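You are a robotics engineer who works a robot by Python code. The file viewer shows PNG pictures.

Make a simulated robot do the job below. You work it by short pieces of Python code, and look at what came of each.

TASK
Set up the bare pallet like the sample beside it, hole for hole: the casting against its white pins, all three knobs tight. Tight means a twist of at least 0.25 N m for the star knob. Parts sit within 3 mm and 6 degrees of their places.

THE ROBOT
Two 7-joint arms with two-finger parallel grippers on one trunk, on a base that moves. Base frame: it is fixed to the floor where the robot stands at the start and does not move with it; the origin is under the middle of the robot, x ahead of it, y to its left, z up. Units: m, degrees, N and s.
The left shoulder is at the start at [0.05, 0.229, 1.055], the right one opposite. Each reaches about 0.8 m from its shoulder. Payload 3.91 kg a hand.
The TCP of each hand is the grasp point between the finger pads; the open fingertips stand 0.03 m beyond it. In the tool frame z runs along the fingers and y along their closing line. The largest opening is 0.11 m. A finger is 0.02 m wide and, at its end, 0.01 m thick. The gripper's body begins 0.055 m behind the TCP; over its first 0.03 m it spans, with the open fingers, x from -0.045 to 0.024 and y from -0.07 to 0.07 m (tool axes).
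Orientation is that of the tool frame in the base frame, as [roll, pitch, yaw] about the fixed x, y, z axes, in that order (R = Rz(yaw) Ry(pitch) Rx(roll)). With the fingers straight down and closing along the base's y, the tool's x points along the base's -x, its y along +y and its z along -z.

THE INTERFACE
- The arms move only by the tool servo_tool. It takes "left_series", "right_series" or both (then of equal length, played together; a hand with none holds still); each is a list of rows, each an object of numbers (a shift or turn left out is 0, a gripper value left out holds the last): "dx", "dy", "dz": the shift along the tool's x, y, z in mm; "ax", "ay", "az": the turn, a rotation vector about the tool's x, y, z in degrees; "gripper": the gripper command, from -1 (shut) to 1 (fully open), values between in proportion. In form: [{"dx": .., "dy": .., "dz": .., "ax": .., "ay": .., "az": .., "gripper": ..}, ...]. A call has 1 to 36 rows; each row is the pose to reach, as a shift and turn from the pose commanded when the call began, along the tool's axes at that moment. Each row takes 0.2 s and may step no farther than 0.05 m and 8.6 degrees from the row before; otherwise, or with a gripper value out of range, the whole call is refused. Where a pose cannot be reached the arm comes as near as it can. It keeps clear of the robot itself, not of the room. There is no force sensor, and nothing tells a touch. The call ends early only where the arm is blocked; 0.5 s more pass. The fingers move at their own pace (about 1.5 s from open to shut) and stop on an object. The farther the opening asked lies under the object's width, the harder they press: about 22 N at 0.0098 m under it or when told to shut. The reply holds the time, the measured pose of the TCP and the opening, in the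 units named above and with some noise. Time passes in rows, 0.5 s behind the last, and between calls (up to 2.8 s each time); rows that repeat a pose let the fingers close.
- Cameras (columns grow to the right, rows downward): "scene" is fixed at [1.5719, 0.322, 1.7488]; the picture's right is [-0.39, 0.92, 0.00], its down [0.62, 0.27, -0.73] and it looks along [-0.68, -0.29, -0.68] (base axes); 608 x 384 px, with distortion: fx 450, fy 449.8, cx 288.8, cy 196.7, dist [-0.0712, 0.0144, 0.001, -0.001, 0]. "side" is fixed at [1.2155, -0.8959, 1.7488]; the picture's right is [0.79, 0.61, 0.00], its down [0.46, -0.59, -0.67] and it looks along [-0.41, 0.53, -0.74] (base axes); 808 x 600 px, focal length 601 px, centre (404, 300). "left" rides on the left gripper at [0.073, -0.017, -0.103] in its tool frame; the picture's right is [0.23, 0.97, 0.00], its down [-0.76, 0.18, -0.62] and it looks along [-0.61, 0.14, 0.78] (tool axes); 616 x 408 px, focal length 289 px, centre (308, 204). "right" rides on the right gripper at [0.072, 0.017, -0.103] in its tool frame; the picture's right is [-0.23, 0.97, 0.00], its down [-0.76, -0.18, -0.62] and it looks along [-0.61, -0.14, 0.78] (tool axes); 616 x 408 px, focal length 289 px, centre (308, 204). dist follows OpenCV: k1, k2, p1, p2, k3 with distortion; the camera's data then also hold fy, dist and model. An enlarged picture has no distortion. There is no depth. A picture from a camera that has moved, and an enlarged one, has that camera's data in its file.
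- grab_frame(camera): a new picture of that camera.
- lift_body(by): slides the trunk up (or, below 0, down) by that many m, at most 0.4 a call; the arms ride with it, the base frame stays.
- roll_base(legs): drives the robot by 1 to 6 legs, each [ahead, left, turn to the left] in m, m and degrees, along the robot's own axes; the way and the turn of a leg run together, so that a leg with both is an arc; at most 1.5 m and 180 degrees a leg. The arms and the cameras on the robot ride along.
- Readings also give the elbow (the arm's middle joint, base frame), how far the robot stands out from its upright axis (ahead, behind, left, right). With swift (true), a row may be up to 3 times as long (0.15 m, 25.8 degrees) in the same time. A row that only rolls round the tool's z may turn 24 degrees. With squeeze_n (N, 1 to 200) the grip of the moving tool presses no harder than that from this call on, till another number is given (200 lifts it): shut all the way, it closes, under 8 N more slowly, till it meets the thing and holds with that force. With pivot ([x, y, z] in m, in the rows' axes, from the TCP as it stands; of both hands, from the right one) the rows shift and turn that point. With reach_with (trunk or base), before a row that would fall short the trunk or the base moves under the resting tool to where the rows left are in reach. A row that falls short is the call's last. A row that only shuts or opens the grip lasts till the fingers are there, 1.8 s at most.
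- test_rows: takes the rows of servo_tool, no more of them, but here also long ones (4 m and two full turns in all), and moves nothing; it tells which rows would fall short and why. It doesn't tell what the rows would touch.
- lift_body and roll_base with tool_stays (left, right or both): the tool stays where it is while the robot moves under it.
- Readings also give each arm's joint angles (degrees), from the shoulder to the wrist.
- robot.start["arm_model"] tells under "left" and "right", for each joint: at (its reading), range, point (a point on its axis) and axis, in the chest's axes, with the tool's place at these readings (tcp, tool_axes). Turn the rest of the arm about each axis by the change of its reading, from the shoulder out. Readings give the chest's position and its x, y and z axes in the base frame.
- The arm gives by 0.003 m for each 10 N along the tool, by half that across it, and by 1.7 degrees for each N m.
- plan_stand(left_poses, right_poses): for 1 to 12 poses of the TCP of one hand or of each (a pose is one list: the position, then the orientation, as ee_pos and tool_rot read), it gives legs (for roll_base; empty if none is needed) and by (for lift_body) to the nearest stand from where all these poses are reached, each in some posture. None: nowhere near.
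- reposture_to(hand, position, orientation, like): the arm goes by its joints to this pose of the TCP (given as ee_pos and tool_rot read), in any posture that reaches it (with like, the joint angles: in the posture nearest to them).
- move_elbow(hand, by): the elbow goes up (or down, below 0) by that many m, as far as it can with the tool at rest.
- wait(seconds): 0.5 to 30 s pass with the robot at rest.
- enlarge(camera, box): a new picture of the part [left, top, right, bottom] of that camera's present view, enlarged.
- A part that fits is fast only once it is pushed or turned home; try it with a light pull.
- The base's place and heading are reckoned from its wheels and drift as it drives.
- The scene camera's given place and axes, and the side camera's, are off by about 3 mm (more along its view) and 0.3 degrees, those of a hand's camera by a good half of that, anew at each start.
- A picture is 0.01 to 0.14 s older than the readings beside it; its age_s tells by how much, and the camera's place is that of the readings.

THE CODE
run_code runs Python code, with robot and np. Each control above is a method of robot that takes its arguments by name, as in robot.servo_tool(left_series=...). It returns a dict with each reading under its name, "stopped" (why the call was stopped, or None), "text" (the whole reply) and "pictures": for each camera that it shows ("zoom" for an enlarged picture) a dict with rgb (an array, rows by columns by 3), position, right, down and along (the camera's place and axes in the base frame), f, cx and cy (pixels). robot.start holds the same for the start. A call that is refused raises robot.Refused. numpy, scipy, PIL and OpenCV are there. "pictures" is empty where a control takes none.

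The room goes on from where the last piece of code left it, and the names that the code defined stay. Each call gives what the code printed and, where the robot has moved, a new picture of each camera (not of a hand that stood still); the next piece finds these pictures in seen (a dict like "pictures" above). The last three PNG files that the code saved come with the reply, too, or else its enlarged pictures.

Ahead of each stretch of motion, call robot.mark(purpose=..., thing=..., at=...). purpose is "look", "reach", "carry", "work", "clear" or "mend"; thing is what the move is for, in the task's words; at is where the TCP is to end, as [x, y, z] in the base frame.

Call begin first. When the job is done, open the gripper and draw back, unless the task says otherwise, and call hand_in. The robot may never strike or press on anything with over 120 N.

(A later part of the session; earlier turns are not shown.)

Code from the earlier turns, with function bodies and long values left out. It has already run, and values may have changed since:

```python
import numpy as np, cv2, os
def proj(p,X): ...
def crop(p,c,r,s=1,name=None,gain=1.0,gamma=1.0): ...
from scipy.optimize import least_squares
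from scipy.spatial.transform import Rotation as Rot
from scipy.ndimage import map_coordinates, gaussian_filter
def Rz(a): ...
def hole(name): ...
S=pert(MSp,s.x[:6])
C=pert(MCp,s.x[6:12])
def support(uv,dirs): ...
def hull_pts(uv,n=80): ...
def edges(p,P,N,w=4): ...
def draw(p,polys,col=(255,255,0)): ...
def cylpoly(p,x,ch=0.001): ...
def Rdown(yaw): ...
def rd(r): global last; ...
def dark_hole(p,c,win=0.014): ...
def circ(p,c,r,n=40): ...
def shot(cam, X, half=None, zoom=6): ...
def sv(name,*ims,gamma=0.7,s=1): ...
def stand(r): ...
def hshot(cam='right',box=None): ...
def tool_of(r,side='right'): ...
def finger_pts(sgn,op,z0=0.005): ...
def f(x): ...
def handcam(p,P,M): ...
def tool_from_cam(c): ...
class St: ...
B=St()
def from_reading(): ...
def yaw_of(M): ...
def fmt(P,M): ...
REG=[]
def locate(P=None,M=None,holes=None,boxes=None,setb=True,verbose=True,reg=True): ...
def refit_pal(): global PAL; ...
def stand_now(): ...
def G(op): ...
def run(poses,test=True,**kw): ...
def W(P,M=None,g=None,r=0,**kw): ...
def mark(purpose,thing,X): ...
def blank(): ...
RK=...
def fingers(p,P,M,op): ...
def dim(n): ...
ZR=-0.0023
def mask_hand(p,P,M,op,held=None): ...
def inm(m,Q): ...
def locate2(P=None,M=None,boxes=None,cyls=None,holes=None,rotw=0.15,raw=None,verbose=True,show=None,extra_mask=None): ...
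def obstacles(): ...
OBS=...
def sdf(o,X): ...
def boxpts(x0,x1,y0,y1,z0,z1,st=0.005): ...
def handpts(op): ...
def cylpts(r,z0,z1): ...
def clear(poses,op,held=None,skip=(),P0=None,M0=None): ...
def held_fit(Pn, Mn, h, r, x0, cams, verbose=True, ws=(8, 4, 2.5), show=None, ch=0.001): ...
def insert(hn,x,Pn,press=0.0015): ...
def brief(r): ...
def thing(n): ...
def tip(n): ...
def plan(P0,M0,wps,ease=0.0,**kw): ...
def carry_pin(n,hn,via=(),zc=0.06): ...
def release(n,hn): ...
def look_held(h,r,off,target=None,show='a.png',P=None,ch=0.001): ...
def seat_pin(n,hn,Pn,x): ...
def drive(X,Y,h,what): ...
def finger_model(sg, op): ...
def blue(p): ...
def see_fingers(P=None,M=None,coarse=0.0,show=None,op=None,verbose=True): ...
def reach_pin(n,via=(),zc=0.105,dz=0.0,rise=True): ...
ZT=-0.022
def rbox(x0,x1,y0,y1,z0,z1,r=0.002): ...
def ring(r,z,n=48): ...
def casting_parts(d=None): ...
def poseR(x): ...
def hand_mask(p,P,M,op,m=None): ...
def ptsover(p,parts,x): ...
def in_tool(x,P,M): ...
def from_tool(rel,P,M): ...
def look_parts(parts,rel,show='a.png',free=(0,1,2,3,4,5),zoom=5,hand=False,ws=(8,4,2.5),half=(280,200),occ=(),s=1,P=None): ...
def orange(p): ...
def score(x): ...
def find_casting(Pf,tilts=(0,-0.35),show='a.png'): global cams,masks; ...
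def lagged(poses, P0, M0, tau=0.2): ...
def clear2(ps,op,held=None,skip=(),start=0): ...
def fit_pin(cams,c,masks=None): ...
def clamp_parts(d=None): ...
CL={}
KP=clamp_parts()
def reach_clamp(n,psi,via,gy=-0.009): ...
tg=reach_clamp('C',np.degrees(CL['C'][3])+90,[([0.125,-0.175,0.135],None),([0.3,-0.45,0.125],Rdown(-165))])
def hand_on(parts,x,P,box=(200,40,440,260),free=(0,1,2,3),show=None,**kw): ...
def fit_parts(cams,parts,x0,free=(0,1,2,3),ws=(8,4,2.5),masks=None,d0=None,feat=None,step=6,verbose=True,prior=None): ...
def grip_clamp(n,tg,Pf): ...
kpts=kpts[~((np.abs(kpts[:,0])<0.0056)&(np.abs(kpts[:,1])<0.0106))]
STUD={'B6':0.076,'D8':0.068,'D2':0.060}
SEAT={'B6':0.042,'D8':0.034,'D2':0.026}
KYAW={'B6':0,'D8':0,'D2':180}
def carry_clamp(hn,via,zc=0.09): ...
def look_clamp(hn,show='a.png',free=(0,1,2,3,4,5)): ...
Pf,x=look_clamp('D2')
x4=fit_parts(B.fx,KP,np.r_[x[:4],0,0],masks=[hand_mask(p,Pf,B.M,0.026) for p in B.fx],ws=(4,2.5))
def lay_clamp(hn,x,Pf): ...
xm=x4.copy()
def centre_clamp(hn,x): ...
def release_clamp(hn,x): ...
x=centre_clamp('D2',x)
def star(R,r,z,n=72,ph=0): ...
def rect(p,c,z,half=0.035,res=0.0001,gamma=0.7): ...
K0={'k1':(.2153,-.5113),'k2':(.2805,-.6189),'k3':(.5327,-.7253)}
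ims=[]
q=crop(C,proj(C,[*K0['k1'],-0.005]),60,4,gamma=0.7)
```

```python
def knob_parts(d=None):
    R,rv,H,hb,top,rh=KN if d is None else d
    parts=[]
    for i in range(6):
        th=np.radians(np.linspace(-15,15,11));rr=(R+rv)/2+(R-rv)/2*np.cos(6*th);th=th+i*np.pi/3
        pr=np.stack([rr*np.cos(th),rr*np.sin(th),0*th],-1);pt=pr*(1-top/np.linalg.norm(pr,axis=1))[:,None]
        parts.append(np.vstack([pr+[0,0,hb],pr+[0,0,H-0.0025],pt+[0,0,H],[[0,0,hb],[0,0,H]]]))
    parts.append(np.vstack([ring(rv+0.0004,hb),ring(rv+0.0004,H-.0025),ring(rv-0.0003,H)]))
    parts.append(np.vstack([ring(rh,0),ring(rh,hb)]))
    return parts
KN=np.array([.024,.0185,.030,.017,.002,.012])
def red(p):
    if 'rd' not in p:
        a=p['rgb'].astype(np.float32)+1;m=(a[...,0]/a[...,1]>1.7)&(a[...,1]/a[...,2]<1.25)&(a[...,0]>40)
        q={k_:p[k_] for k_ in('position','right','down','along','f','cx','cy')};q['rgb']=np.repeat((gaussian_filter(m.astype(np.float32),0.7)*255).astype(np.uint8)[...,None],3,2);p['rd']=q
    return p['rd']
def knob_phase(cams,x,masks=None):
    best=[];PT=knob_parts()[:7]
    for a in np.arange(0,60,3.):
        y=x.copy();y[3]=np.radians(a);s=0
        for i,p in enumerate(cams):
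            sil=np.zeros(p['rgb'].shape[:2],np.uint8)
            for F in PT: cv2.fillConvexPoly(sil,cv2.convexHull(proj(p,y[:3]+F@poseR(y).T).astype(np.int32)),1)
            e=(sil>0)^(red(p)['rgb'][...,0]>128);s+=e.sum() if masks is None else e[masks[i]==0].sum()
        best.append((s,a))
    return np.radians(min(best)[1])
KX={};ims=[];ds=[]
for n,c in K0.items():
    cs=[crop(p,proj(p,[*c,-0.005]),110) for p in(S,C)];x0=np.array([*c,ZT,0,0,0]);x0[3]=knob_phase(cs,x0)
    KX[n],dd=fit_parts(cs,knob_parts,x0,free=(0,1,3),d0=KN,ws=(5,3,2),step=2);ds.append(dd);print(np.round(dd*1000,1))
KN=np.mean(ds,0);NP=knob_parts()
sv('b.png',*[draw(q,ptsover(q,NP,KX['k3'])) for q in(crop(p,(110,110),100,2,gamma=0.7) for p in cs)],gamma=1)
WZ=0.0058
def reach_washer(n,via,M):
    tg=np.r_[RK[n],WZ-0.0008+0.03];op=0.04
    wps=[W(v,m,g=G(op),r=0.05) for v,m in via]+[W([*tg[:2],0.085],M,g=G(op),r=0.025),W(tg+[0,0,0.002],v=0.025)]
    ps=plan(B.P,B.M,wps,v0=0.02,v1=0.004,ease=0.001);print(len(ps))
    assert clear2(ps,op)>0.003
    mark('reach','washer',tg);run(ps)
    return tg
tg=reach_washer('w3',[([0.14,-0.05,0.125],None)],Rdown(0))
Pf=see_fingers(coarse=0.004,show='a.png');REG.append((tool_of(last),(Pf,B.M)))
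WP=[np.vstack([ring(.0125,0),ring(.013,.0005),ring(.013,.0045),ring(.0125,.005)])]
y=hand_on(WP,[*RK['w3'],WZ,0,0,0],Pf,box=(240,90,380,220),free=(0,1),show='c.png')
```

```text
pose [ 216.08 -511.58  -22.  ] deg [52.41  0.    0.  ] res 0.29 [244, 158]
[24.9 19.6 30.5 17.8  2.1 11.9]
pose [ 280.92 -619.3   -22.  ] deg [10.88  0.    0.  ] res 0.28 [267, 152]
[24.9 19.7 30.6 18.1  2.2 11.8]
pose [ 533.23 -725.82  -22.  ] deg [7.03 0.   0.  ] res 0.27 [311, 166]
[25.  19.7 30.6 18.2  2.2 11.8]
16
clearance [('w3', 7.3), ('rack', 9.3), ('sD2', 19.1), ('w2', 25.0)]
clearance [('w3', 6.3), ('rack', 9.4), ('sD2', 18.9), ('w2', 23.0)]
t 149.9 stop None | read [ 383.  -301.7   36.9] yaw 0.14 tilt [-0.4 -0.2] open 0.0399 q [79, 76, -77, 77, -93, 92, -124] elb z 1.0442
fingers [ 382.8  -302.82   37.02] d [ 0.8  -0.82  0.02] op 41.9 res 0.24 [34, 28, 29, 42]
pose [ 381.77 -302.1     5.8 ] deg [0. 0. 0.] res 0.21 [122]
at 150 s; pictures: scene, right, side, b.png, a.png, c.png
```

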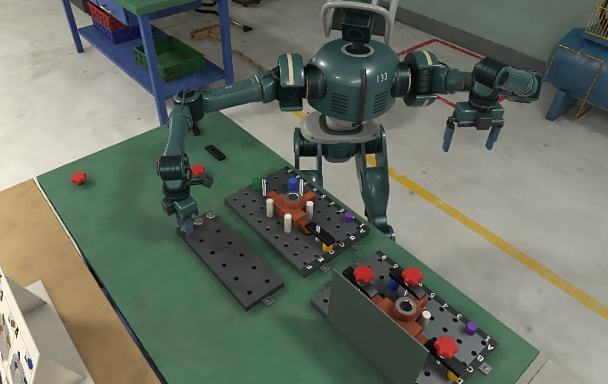

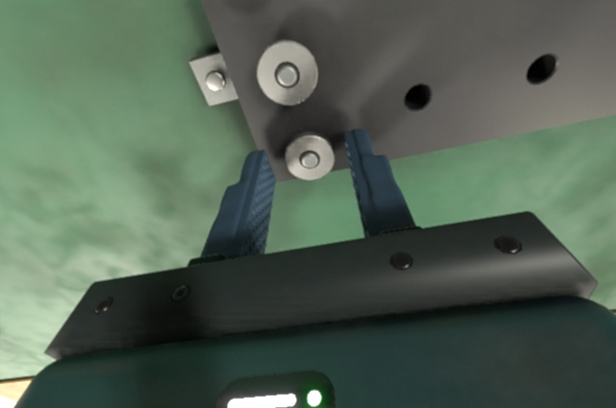

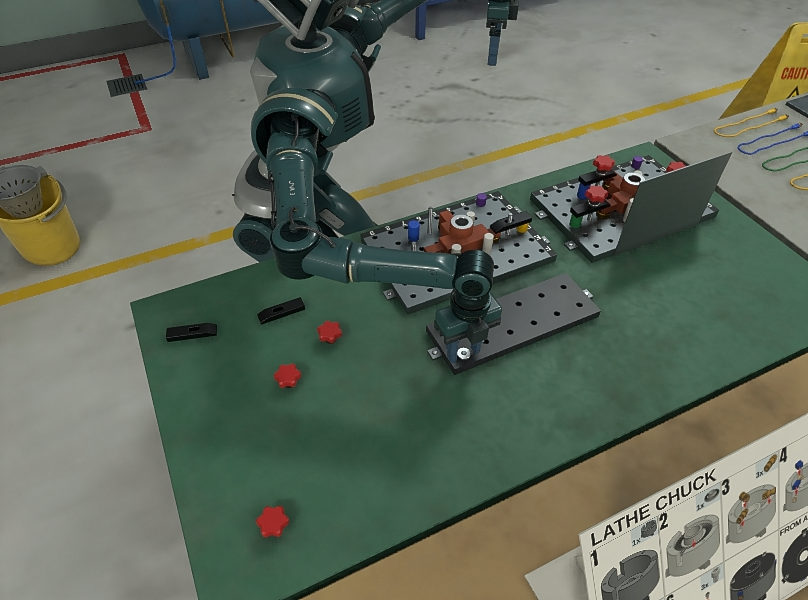

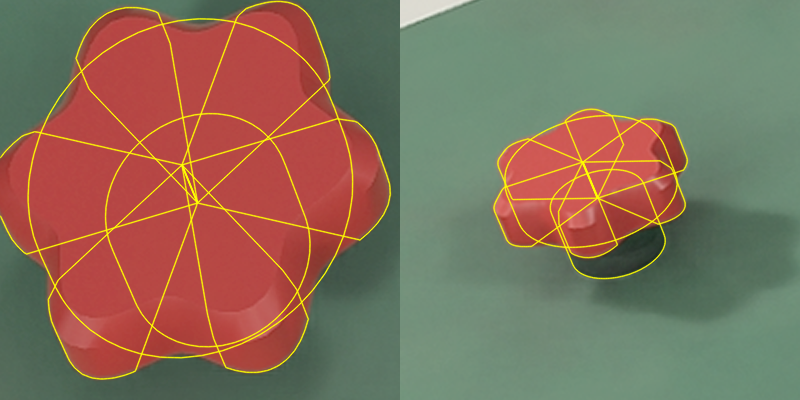

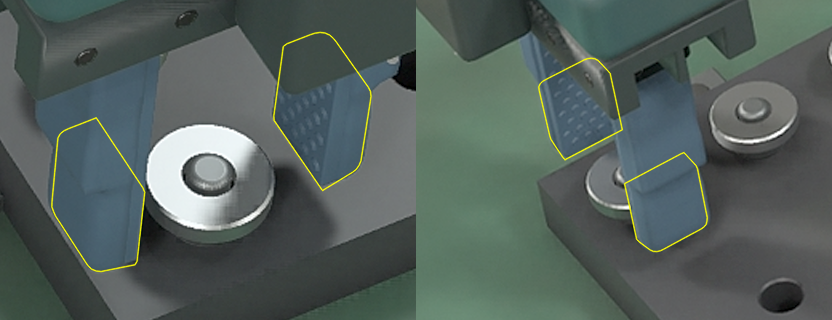

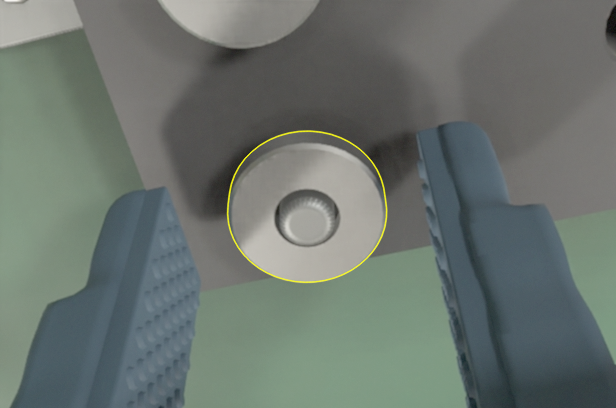

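```python
def grip_washer(n,tg,Pf):
    B.P=Pf.copy();assert np.abs(Pf-tg).max()<0.006
    run([(tg,B.M,G(0.033)),(tg,B.M,-1)],test=False)
    assert abs(last['right_opening']-0.026)<0.003
    OBS[n]=('c',[*RK[n],.013,ZR,.008]);B.rel=in_tool(np.r_[RK[n],WZ,0,0,0],B.P,B.M)
def carry_washer(hn,via,M=None,zc=0.088):
    rel=B.rel;Mf=B.M if M is None else M;hov=hole(hn)+[0,0,STUD[hn]+0.005]-Mf@rel[0];z=zc+rel[0][2]
    wps=[W(B.P+[0,0,0.012],g=-1,v=0.01),W(B.P+[0,0,0.055],r=0.03)]+[W([*v,z],r=0.06) for v in via]+[W([*hov[:2],z],Mf,r=0.012),W(hov,v=0.012)]
    ps=plan(B.P,B.M,wps,v0=0.005,v1=0.004,ease=0.001);print(len(ps))
    assert clear2(ps,0.026,rel[0]+cylpts(.013,0,.005)@rel[1].T,start=3)>0.003
    mark('carry','washer',hov-[0,0,0.025]);run(ps)
def look_washer(hn,show='a.png'):
    Pf=see_fingers()
    x0=from_tool(B.rel,Pf,B.M);x0[3:]=0
    hc=handcam(hshot('right',[240,90,380,220]),Pf,B.M);mh=mask_hand(hc,Pf,B.M,last['right_opening'])
    fx=B.fx;ms=[hand_mask(p,Pf,B.M,last['right_opening']) for p in fx]
    xf_=fit_parts(fx,WP,x0,free=(0,1,2),masks=ms,ws=(5,3,2),step=2,prior=np.array([.001,.001,.001,1,1,1]))
    xh=fit_parts([hc],WP,x0,free=(0,1,2,4,5),masks=[mh],ws=(8,4,2),step=4,prior=np.array([.001,.001,.0005,1,.05,.05]))
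    x=fit_parts(fx+[hc],WP,xf_,free=(0,1,2),masks=ms+[mh],ws=(4,2),step=3)
    if show: sv(show,*[draw(q,ptsover(q,WP,x)+[cylpoly(q,[*hole(hn)[:2],STUD[hn],SEAT[hn]+.014,.005],.0012)]) for q in [crop(p,proj(p,x[:3]),80,2.4,gamma=0.7) for p in fx]+[crop(hc,(308,204),(200,190),1,gamma=0.7)]],gamma=1)
    print('from fingers',np.round(x0[:3]*1000,2));return Pf,x
grip_washer('w3',tg,Pf)
carry_washer('D2',[(0.25,-0.14)])
Pf,x=look_washer('D2')
```

```text
t 150.5 stop None | read [ 381.  -299.5   34.8] yaw 0.04 tilt [-0.4 -0.2] open 0.0235 q [79, 76, -78, 77, -93, 91, -124] elb z 1.0442
16
clearance [('sD2', 5.2), ('clD2', 24.0), ('E4', 29.8), ('lugD3', 38.3)]
clearance [('sD2', 5.3), ('clD2', 24.0), ('E4', 29.4), ('lugD3', 38.4)]
t 154.1 stop None | read [118.9 -38.7  92.9] yaw 0.14 tilt [-0.3 -0.3] open 0.0234 q [88, 36, -78, 88, -92, 100, -73] elb z 1.0508
fingers [119.68 -38.22  92.35] d [-0.32  1.78 -1.85] op 25.2 res 0.46 [40, 48, 39, 36]
pose [120.04 -38.2   63.48] deg [0. 0. 0.] res 0.14 [28, 19]
pose [120.26 -38.52  61.56] deg [ 0.   -0.77 -1.12] res 0.28 [68]
pose [119.58 -38.25  62.83] deg [0. 0. 0.] res 0.29 [19, 13, 92]
from fingers [119.68 -38.22  63.15]
at 154 s; pictures: scene, right, side, a.png
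```

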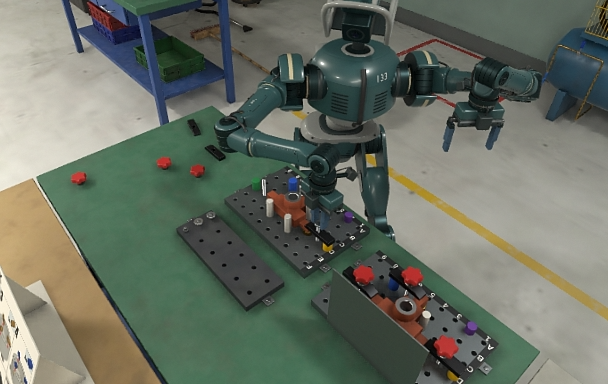

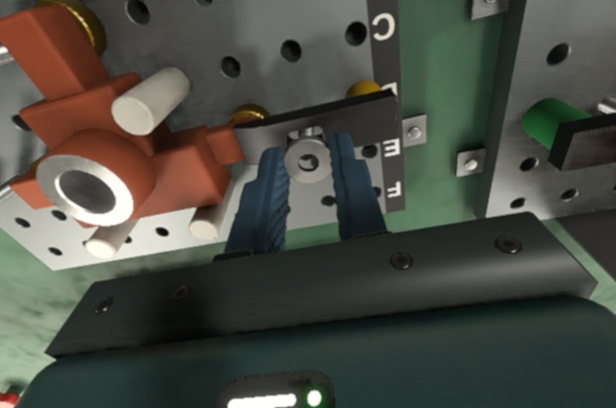

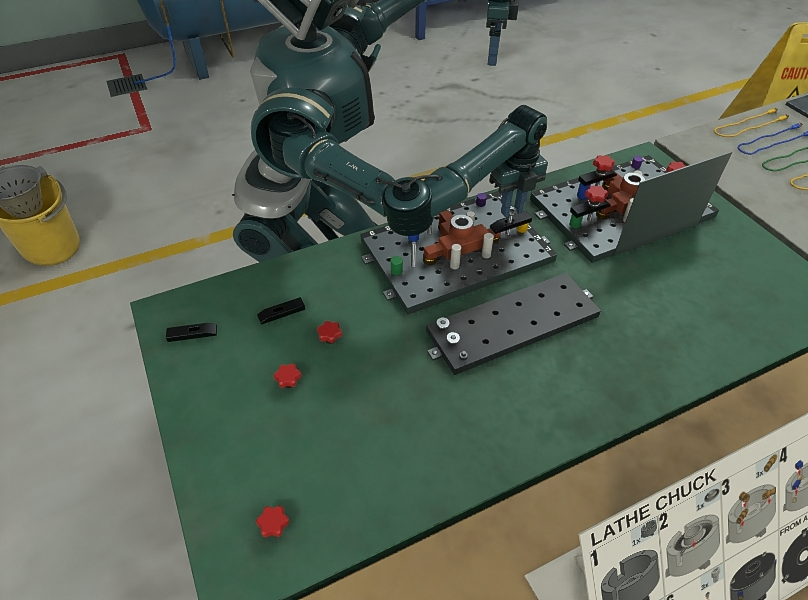

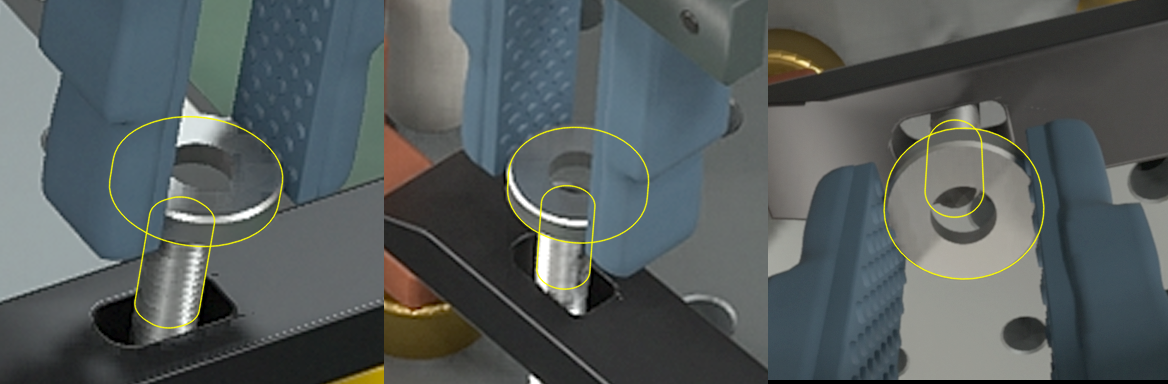

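```python
def lay_washer(hn,x):
    B.P=x[:3]-B.M@B.rel[0];at=lambda z:hole(hn)+[0,0,z]-B.M@B.rel[0]
    z0=STUD[hn];r0=from_reading()[0]-B.P
    run([(at(max(min(x[2],z0+0.003),z0+0.002)),B.M,-1),(at(z0+0.0005),B.M,-1),(at(z0-0.003),B.M,-1),(at(z0-0.007),B.M,-1)],test=False)
    dz=(from_reading()[0]-r0-B.P)[2];print('lag',dz);assert dz<0.0035,'caught on the stud'
    run(plan(B.P,B.M,[W(at(SEAT[hn]+0.014+0.0016),g=-1,v=0.007)],v0=0.006,v1=0.003),test=False)
    top=np.r_[B.P[:2],STUD[hn]+0.04];mark('clear','washer',top);g=G(0.038)
    run([(B.P,B.M,g)]+plan(B.P,B.M,[W(top,g=g)],v0=0.01,v1=0.025),test=False)
    x0=np.r_[hole(hn)[:2],SEAT[hn]+0.014,0,0,0];fx=[shot(c,x0[:3]) for c in('side','scene')]
    ms=[hand_mask(p,B.P,B.M,0.038) for p in fx]
    for p,m in zip(fx,ms): cv2.fillConvexPoly(m,cv2.convexHull(proj(p,hole(hn)+np.vstack([ring(.0055,SEAT[hn]+.019),ring(.0055,STUD[hn])])).astype(np.int32)),1)
    x=fit_parts(fx,WP,x0,free=(0,1,2),masks=ms,ws=(5,3,2),step=2)
    sv('a.png',*[draw(q,ptsover(q,WP,x)) for q in [crop(p,proj(p,x[:3]),(120,80),2,gamma=0.7) for p in fx]],gamma=1)
    OBS['w'+hn]=('c',[*hole(hn)[:2],SEAT[hn]+.019,SEAT[hn]+.014,.013])
lay_washer('D2',np.array([0.1198,-0.0382,0.0631,0,0,0]))
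```

```text
t 155.5 stop None | read [119.6 -40.5  82.6] yaw 0.14 tilt [-0.3 -0.3] open 0.0234 q [87, 36, -79, 89, -92, 100, -73] elb z 1.0465
lag -0.00019999999999997797
t 156.1 stop None | read [118.9 -41.1  72.1] yaw 0.14 tilt [-0.2 -0.3] open 0.0234 q [86, 36, -79, 89, -93, 98, -73] elb z 1.0434
t 157.4 stop None | read [119.3 -39.7 101.9] yaw 0.14 tilt [-0.2 -0.2] open 0.0383 q [89, 36, -78, 88, -91, 102, -73] elb z 1.0552
pose [120.88 -40.56  39.56] deg [0. 0. 0.] res 0.29 [77, 56]
at 157 s; pictures: scene, right, side, a.png
```

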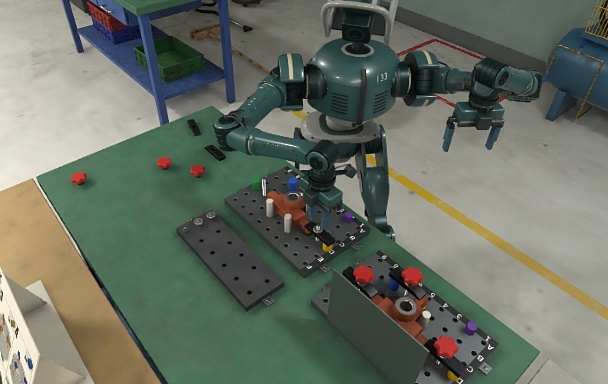

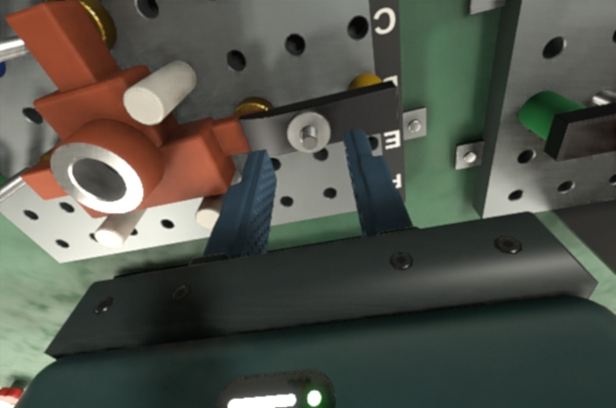

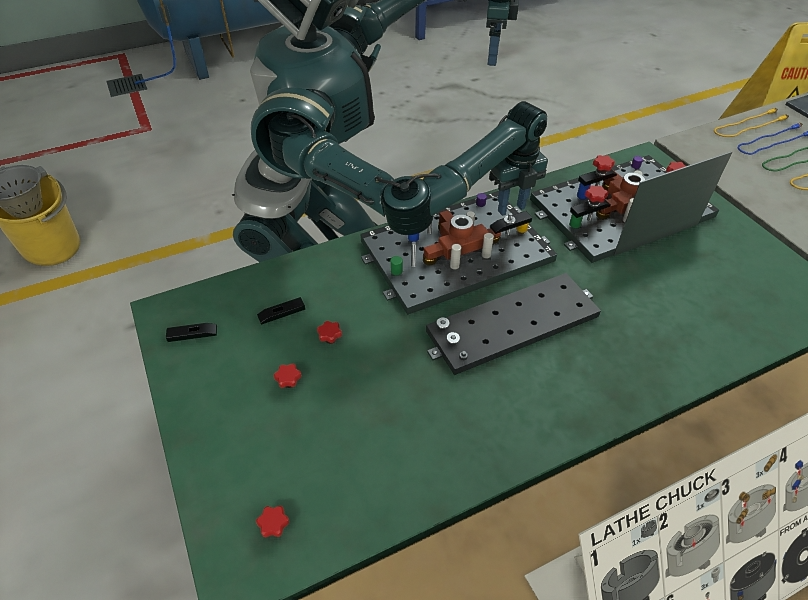

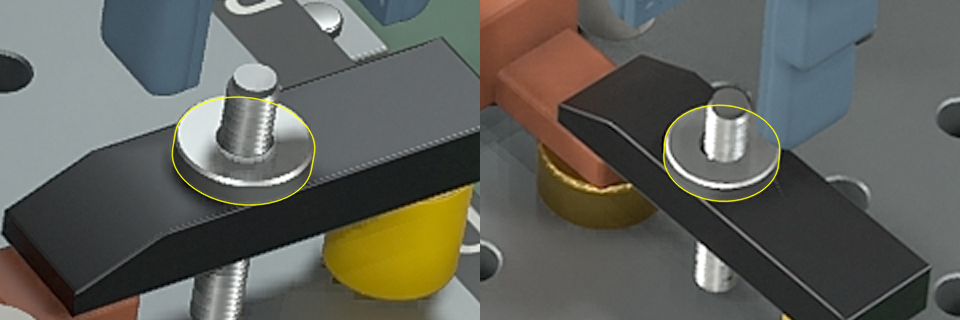

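```python
for n,xx in KX.items(): OBS[n]=('c',[xx[0],xx[1],ZT+.0306,ZT,.025])
def reach_knob(n,psi,via,tilt=None):
    xx=KX[n];M=Rdown(psi) if tilt is None else tilt@Rdown(psi);tg=xx[:3]+[0,0,0.015]-M@[0,0,0.03];op=0.062
    wps=[W(v,m,g=G(op),r=0.05) for v,m in via]+[W(tg+[0,0,0.06],M,g=G(op),r=0.025),W(tg+[0,0,0.002],v=0.025)]
    ps=plan(B.P,B.M,wps,v0=0.02,v1=0.004,ease=0.001);print(len(ps))
    assert clear2(ps,op)>0.003
    mark('reach','star knob',tg);run(ps)
    return tg
tg=reach_knob('k2',np.degrees(KX['k2'][3])-60,[([0.135,-0.055,0.135],None),([0.25,-0.35,0.12],Rdown(-30))])
Pf=see_fingers(coarse=0.004);REG.append((tool_of(last),(Pf,B.M)))
y=hand_on(NP,KX['k2'],Pf,box=(220,70,400,250),free=(0,1,3),show='c.png')
```

```text
19
clearance [('k2', 6.0), ('table', 17.0), ('sD2', 27.2), ('cboss', 30.7)]
clearance [('k2', 4.8), ('table', 17.1), ('sD2', 27.2), ('cboss', 27.5)]
t 161.5 stop None | read [ 281.9 -621.4   27.7] yaw -48.86 tilt [-0.28  0.02] open 0.0623 q [91, 129, -93, 101, -91, 88, -104] elb z 1.0507
fingers [ 280.03 -621.26   27.73] d [-0.88 -1.97  2.73] op 64.3 res 0.4 [18, 30, 50, 45]
pose [ 280.25 -618.93  -22.  ] deg [11.07  0.    0.  ] res 0.82 [177]
at 162 s; pictures: scene, right, side, c.png
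```

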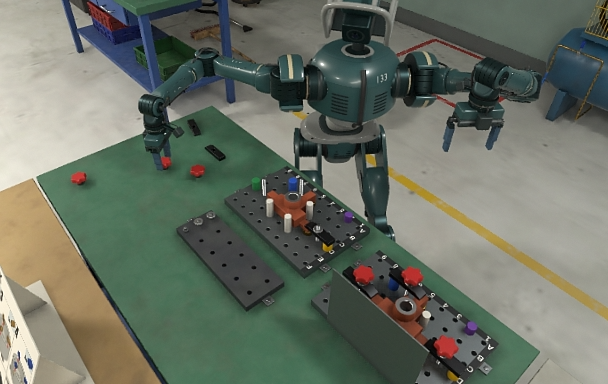

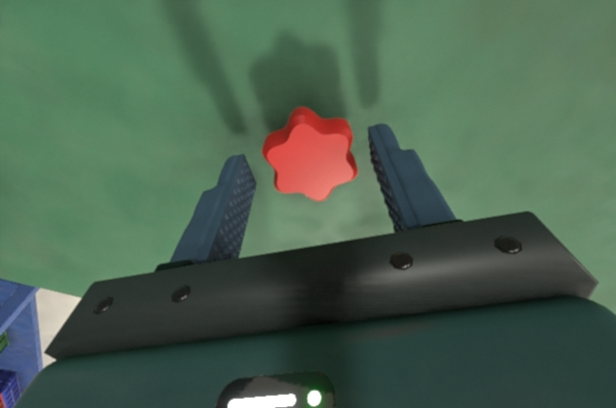

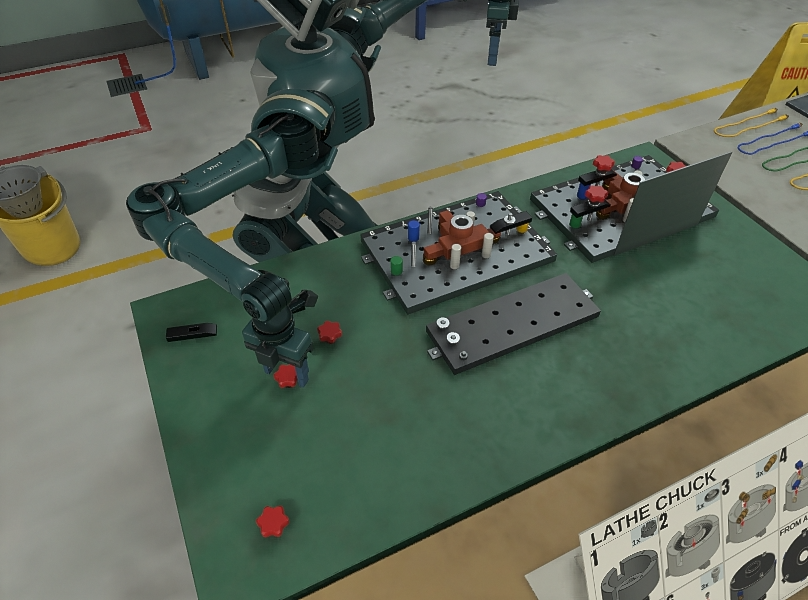

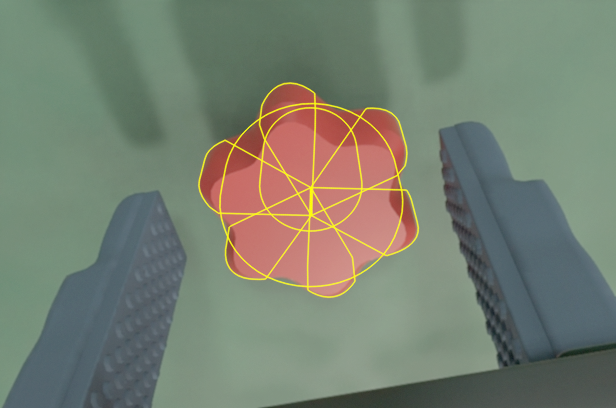

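```python
def tilt_fix(tx,ty):
    # the tool's z really points by (tx,ty) degrees off the vertical
    B.M=Rot.from_rotvec([ty,-tx,0],degrees=True).as_matrix()@B.M
Mv=B.M.copy();tilt_fix(-0.2,-0.2);print(fmt(B.P,B.M))
def grip_knob(n,tg,Pf,Mv):
    B.P=Pf.copy();assert np.abs(Pf-tg).max()<0.008
    run([((B.P+tg)/2,Mv,G(0.056)),(tg,Mv,G(0.052)),(tg,Mv,-1)],test=False)
    assert 0.038<last['right_opening']<0.05
    OBS.pop(n);B.rel=in_tool(KX[n],B.P,B.M)
npts=np.vstack([cylpts(.012,0,.018),cylpts(.025,.018,.031)])
def carry_knob(hn,via,dyaw,zc=0.09):
    rel=B.rel;Mf=Rz(dyaw)@B.M;hov=hole(hn)+[0,0,STUD[hn]+0.005]-Mf@rel[0];z=zc+(B.M@rel[0])[2]*-1
    wps=[W(B.P+[0,0,0.05],g=-1,r=0.03)]+[W([*v,z],Rz(dyaw*t)@B.M,r=0.07) for v,t in via]+[W([*hov[:2],z],Mf,r=0.012),W(hov,v=0.012)]
    ps=plan(B.P,B.M,wps,v0=0.006,v1=0.004,ease=0.001);print(len(ps))
    assert clear2(ps,0.044,rel[0]+npts@rel[1].T,start=2)>0.003
    mark('carry','star knob',hov-[0,0,0.008]);run(ps)
def look_knob(hn,show='a.png',P=None,free=(0,1,2,3),fingers_=True,x0=None):
    Pf=see_fingers(P=P) if fingers_ else (B.P if P is None else P)
    if x0 is None: x0=from_tool(B.rel,Pf,B.M);x0[4:]=0
    fx=[shot(c,x0[:3]+[0,0,0.015]) for c in('side','scene')];ms=[hand_mask(p,Pf,B.M,last['right_opening']) for p in fx]
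    x=fit_parts(fx,NP,x0,free=free,masks=ms,ws=(6,3,2),step=2,prior=np.array([.002,.002,.004,.1,.03,.03]))
    if show: sv(show,*[draw(q,ptsover(q,NP[:6]+NP[7:],x)) for q in [crop(p,proj(p,x[:3]+[0,0,.008]),(110,100),2,gamma=0.7) for p in fx]],gamma=1)
    B.fx=fx;print('in tool',np.round(in_tool(x,Pf,B.M)[0]*1000,2),'rel yaw',round((np.degrees(x[3])-yaw_of(B.M)+30)%60-30,2));return Pf,x
grip_knob('k2',tg,Pf,Mv)
carry_knob('D2',[((0.25,-0.35),0.45),((0.2,-0.1),0.9)],135)
Pf,x=look_knob('D2',free=range(6))
```

```text
[ 280.9 -619.3   25. ] yaw -49.12 tilt [-0.2 -0.2]
t 163.1 stop None | read [ 282.3 -619.5   22.7] yaw -48.86 tilt [-0.14  0.01] open 0.0471 q [91, 129, -94, 101, -91, 87, -104] elb z 1.0514
24
clearance [('sD2', 5.1), ('wD2', 20.0), ('clD2', 24.8), ('E4', 34.4)]
clearance [('sD2', 5.2), ('wD2', 20.1), ('clD2', 24.8), ('E4', 33.3)]
t 168.1 stop None | read [118.3 -38.9 109.6] yaw 86.04 tilt [0.01 0.1 ] open 0.0471 q [92, 36, -81, 88, -89, 100, -159] elb z 1.0699
fingers [120.03 -38.43 109.61] d [ 0.03  1.57 -0.39] op 49.4 res 0.31 [34, 36, 36, 34]
pose [120.32 -38.8   64.74] deg [145.42   0.17  -0.66] res 0.24 [79, 84]
in tool [ 0.34 -0.32 44.87] rel yaw -0.46
at 168 s; pictures: scene, right, side, a.png
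```

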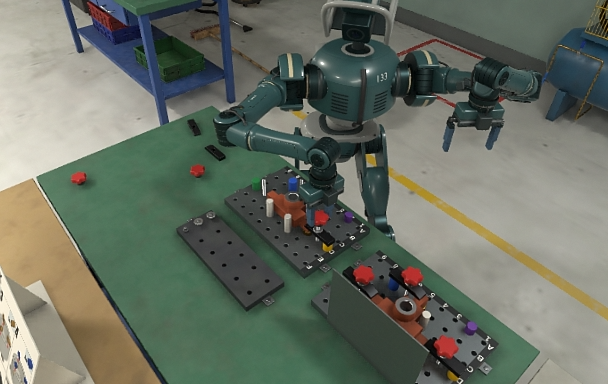

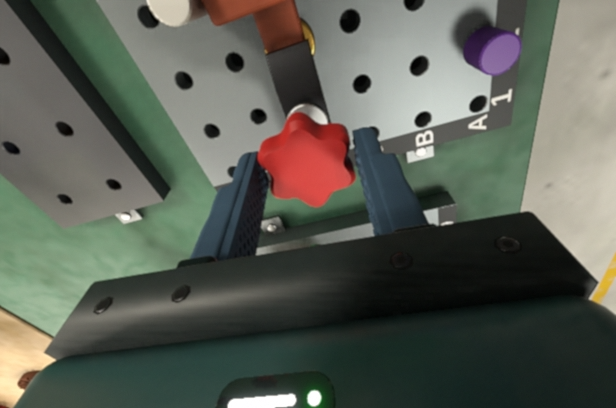

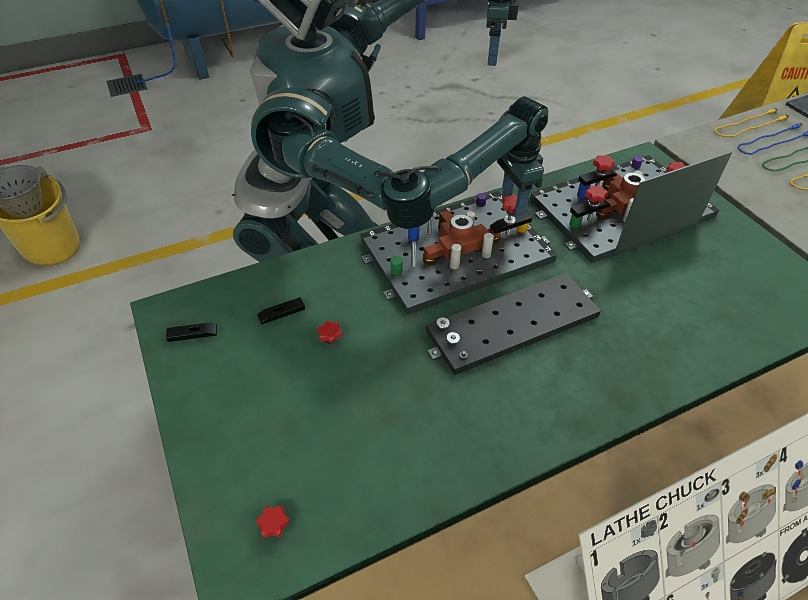

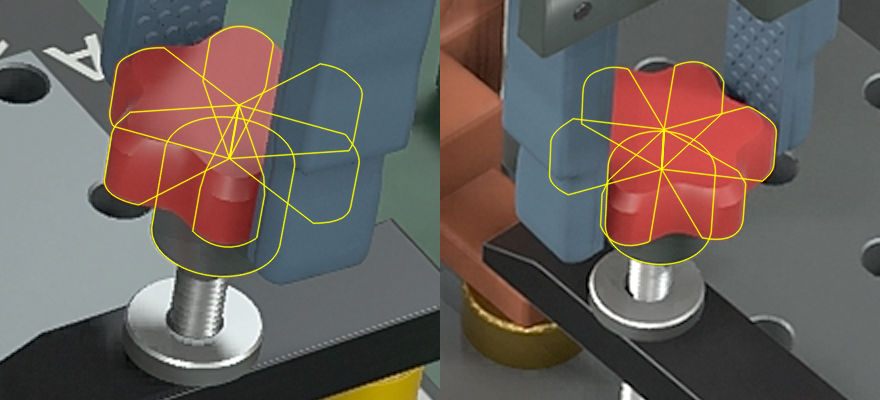

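```python
def start_knob(hn,x,depth=0.005):
    B.P=x[:3]-B.M@B.rel[0];at=lambda z:hole(hn)+[0,0,z]-B.M@B.rel[0];z0=STUD[hn]
    run([(at(z0+0.003),B.M,-1),(at(z0+0.0005),B.M,-1),(at(z0-depth*0.5),B.M,-1),(at(z0-depth),B.M,-1),(at(z0-depth),B.M,-1)],test=False)
start_knob('D2',x)
Pf,x=look_knob('D2',P=B.P+[0,0,0.002])
```

```text
t 169.3 stop None | read [119.  -39.6  99.8] yaw 86.04 tilt [0.01 0.1 ] open 0.0471 q [91, 36, -82, 88, -90, 99, -159] elb z 1.065
fingers [119.8  -40.04  99.86] d [-0.2  -0.04 -2.14] op 49.4 res 0.23 [34, 34, 36, 33]
pose [120.3  -40.55  55.11] deg [145.37   0.     0.  ] res 0.26 [75, 82]
in tool [ 0.47 -0.54 44.75] rel yaw -0.52
at 169 s; pictures: scene, right, side, a.png
```

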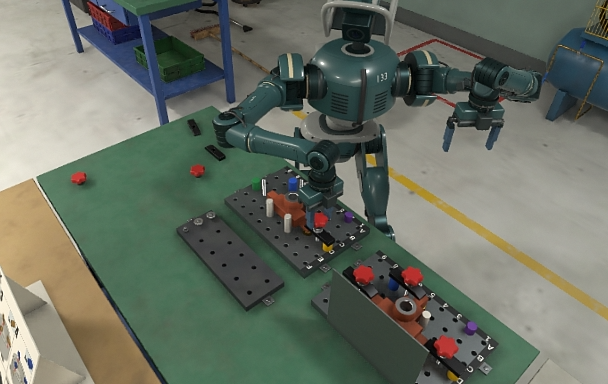

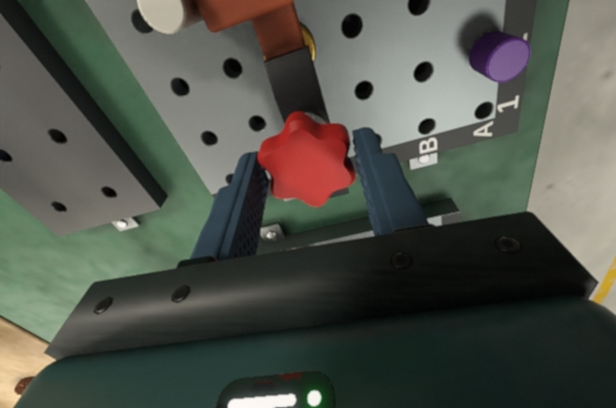

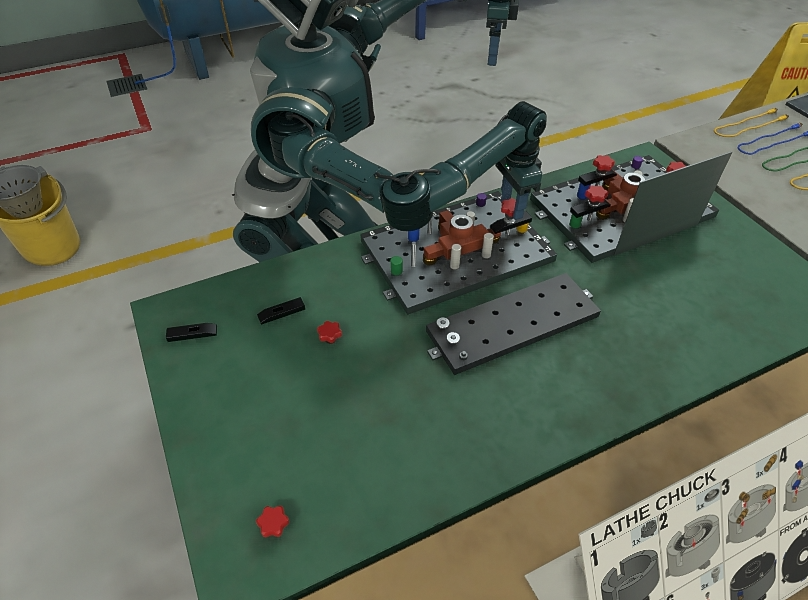

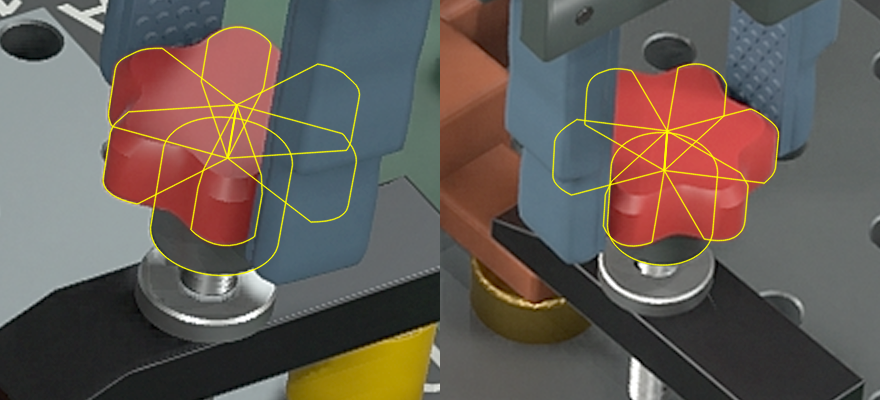

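```python
at=lambda z:hole('D2')+[0,0,z]-B.M@B.rel[0]
run([(at(z),B.M,-1) for z in(0.053,0.051,0.0495,0.0495)],test=False)
Pf,x=look_knob('D2',P=B.P+[0,0,0.002],show=None);blank()
```

```text
t 170.1 stop None | read [118.2 -39.4  96.5] yaw 86.04 tilt [0.01 0.2 ] open 0.0471 q [91, 36, -82, 89, -90, 99, -158] elb z 1.0626
fingers [119.48 -39.46  95.47] d [-0.52  0.54 -1.03] op 49.4 res 0.23 [34, 35, 35, 34]
pose [120.05 -39.99  50.72] deg [145.51   0.     0.  ] res 0.28 [79, 82]
in tool [ 0.48 -0.61 44.76] rel yaw -0.37
at 170 s; pictures: scene, right, side, z.png
```

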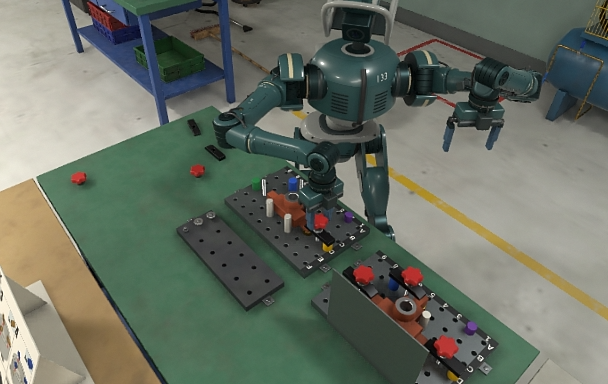

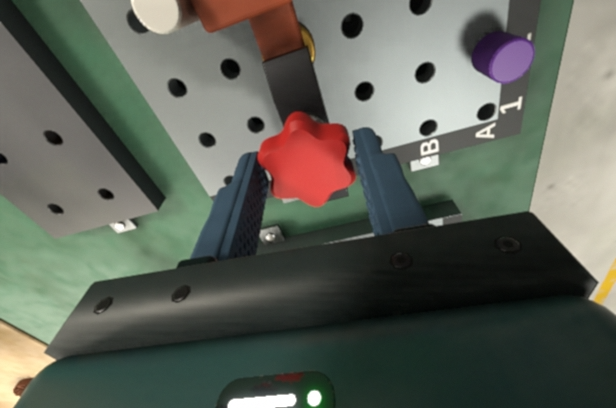

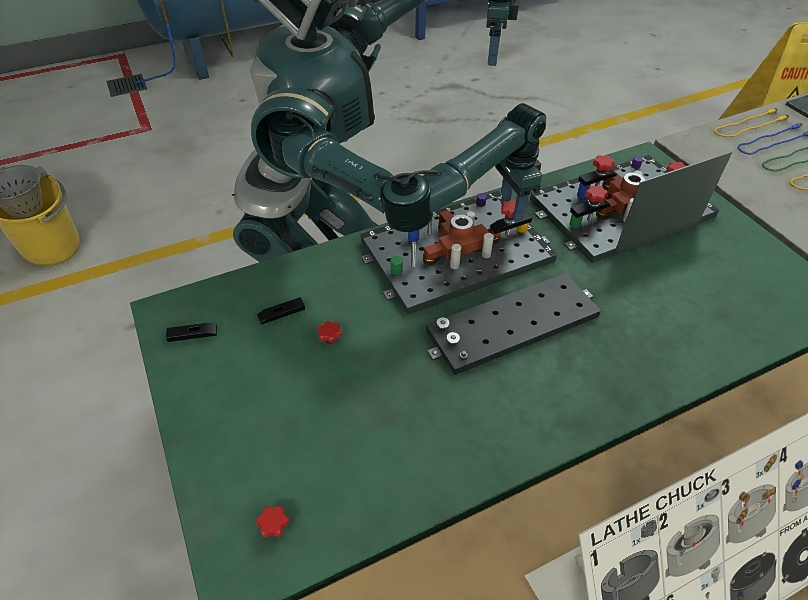

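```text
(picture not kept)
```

```python
def roll(deg,dz=0.0,g=-1,step=23.5,first=12,lastst=10,hold=0,pre=None,**kw):
    # pure roll about the tool's z; + is clockwise seen from above
    a=abs(deg);steps=[]
    if a>first+lastst:
        n=int(np.ceil((a-first-lastst)/step));steps=[first]+[(a-first-lastst)/n]*n+[lastst]
    else:
        n=int(np.ceil(a/step));steps=[a/n]*n
    ang=np.sign(deg)*np.cumsum(steps);rows=list(pre or [])
    rows+=[dict(az=float(v),dz=float(dz*1000*abs(v)/a),gripper=g) for v in ang];rows+=[rows[-1]]*hold
    r=rd(robot.servo_tool(right_series=rows,**kw))
    B.P=B.P+B.M@[0,0,dz];B.M=B.M@Rz(deg);brief(r)
    if r['stopped']: raise RuntimeError('stopped')
    return r
mark('work','star knob',B.P)
x_prev=x.copy()
try: roll(180,dz=0.0005)
except robot.Refused as e: print('refused',e);roll(180)
Pf,x=look_knob('D2',P=B.P+[0,0,0.001])
```

```text
t 172.3 stop None | read [119.1 -40.1  95.7] yaw -94.06 tilt [-0.11 -0.09] open 0.0471 q [92, 36, -83, 88, -89, 98, 21] elb z 1.0662
fingers [119.37 -40.36  95.1 ] d [-0.63 -0.36  0.1 ] op 49.3 res 0.3 [37, 33, 11, 34]
pose [120.06 -39.96  49.93] deg [-33.86   0.     0.  ] res 0.3 [72, 79]
in tool [ 0.45  0.66 45.17] rel yaw 0.26
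at 172 s; pictures: scene, right, side, a.png
```

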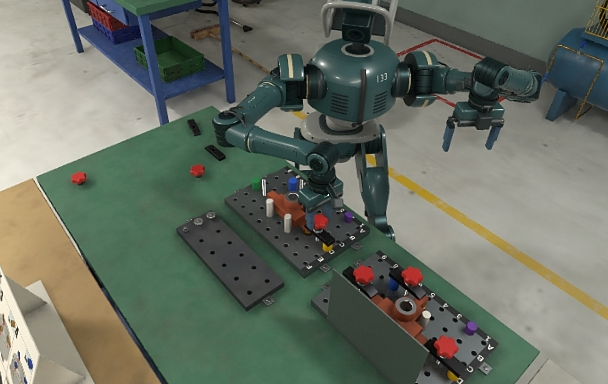

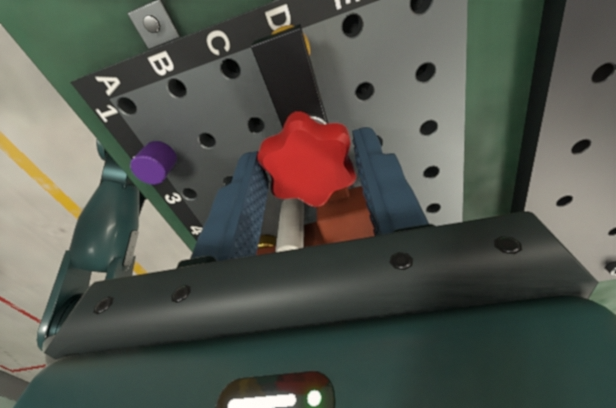

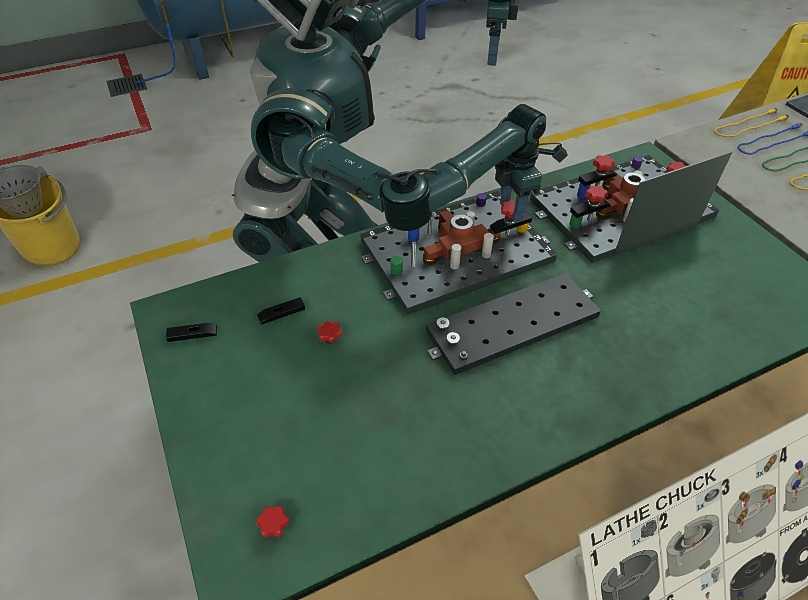

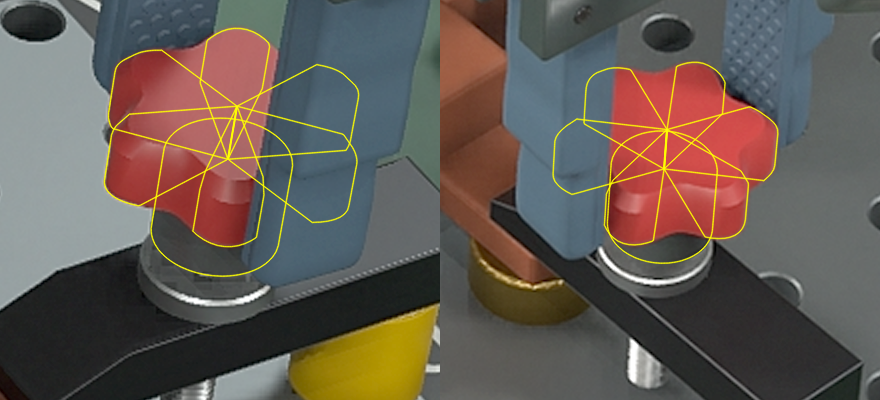

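```python
PITCH=0.0015
def profile(a,step=23.5,first=12,lastst=10):
    if a>first+lastst:
        n=int(np.ceil((a-first-lastst)/step));st=[first]+[(a-first-lastst)/n]*n+[lastst]
    else:
        n=int(np.ceil(a/step));st=[a/n]*n
    return np.cumsum(st)
def stroke(back,fwd,shift=np.zeros(3),**kw):
    # let go, wind the wrist back, grip again, turn clockwise
    go=G(0.062);s=B.M.T@shift*1000;base=dict(dx=float(s[0]),dy=float(s[1]))
    rows=[dict(gripper=go),dict(base,dz=float(s[2]),az=-6.,gripper=go)]
    rows+=[dict(base,dz=float(s[2]),az=float(-6-v),gripper=go) for v in profile(back-6,first=18)]
    rows+=[dict(rows[-1],gripper=-1)]
    rows+=[dict(base,dz=float(s[2]+PITCH*1000*v/360),az=float(v-back),gripper=-1) for v in profile(fwd)]
    r=rd(robot.servo_tool(right_series=rows,**kw))
    B.P=B.P+shift+B.M@[0,0,PITCH*fwd/360];B.M=B.M@Rz(fwd-back);brief(r)
    if r['stopped']: raise RuntimeError('stopped')
def knob_state(hn,zk,show=None):
    # fingers and knob, with the knob expected at height zk and turned with the hand
    Pf=see_fingers(verbose=False);x0=np.r_[hole(hn)[:2],zk,np.radians(yaw_of(B.M)),0,0]
    fx=[shot(c,x0[:3]+[0,0,0.015]) for c in('side','scene')];ms=[hand_mask(p,Pf,B.M,last['right_opening']) for p in fx]
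    x0[3]=knob_phase([crop(p,proj(p,x0[:3]+[0,0,.02]),110) for p in fx],x0,[crop(dict(p,rgb=np.repeat(m[...,None],3,2)),proj(p,x0[:3]+[0,0,.02]),110)['rgb'][...,0] for p,m in zip(fx,ms)])
    x=fit_parts(fx,NP,x0,free=(0,1,2,3),masks=ms,ws=(6,3,2),step=2,prior=np.array([.001,.001,.004,.1,.03,.03]),verbose=False)
    ry=(np.degrees(x[3])-yaw_of(B.M)+30)%60-30;lag=(yaw_of(from_reading()[1])-yaw_of(B.M)+180)%360-180
    print('knob',np.round(x[:3]*1000,2),'gap',round((x[2]-SEAT[hn]-0.019)*1000,2),'phase',round(np.degrees(x[3])%60,2),'slip',round(ry,2),'wrist lag',round(lag,2),'fingers-cmd',np.round((Pf-B.P)*1000,1))
    if show: sv(show,*[draw(q,ptsover(q,NP[:6]+NP[7:],x)) for q in [crop(p,proj(p,x[:3]+[0,0,.002]),(170,110),1.6,gamma=0.7) for p in fx]],gamma=1)
    B.fx=fx;return Pf,x
roll(120,dz=0.0005)
Pf,x=knob_state('D2',0.0494)
for i in range(2):
    stroke(300,300,shift=np.array([0,0,x[2]+0.045-B.P[2]]))
    Pf,x=knob_state('D2',x[2]-0.00125,show='a.png')
```

```text
t 174.1 stop None | read [118.  -39.8  95.1] yaw 145.74 tilt [-0.03  0.14] open 0.0471 q [94, 36, -85, 88, -87, 97, 142] elb z 1.0706
knob [120.1  -40.05  49.49] gap 4.49 phase 25.88 slip 0.0 wrist lag -0.14 fingers-cmd [-0.4  0.3  0.9]
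t 181.9 stop None | read [118.9 -41.6  93.5] yaw 146.04 tilt [-0.08  0.06] open 0.0471 q [94, 37, -85, 88, -87, 97, 141] elb z 1.0672
knob [120.09 -39.99  48.23] gap 3.23 phase 25.09 slip -0.79 wrist lag 0.16 fingers-cmd [ 0.6 -0.4 -0.2]
t 189.7 stop None | read [118.2 -40.9  91.4] yaw 146.14 tilt [-0.19 -0.11] open 0.0471 q [94, 36, -85, 88, -87, 98, 141] elb z 1.0615
knob [120.06 -40.01  46.95] gap 1.95 phase 25.94 slip 0.05 wrist lag 0.26 fingers-cmd [-0.3  0.1 -0.4]
at 190 s; pictures: scene, right, side, a.png
```

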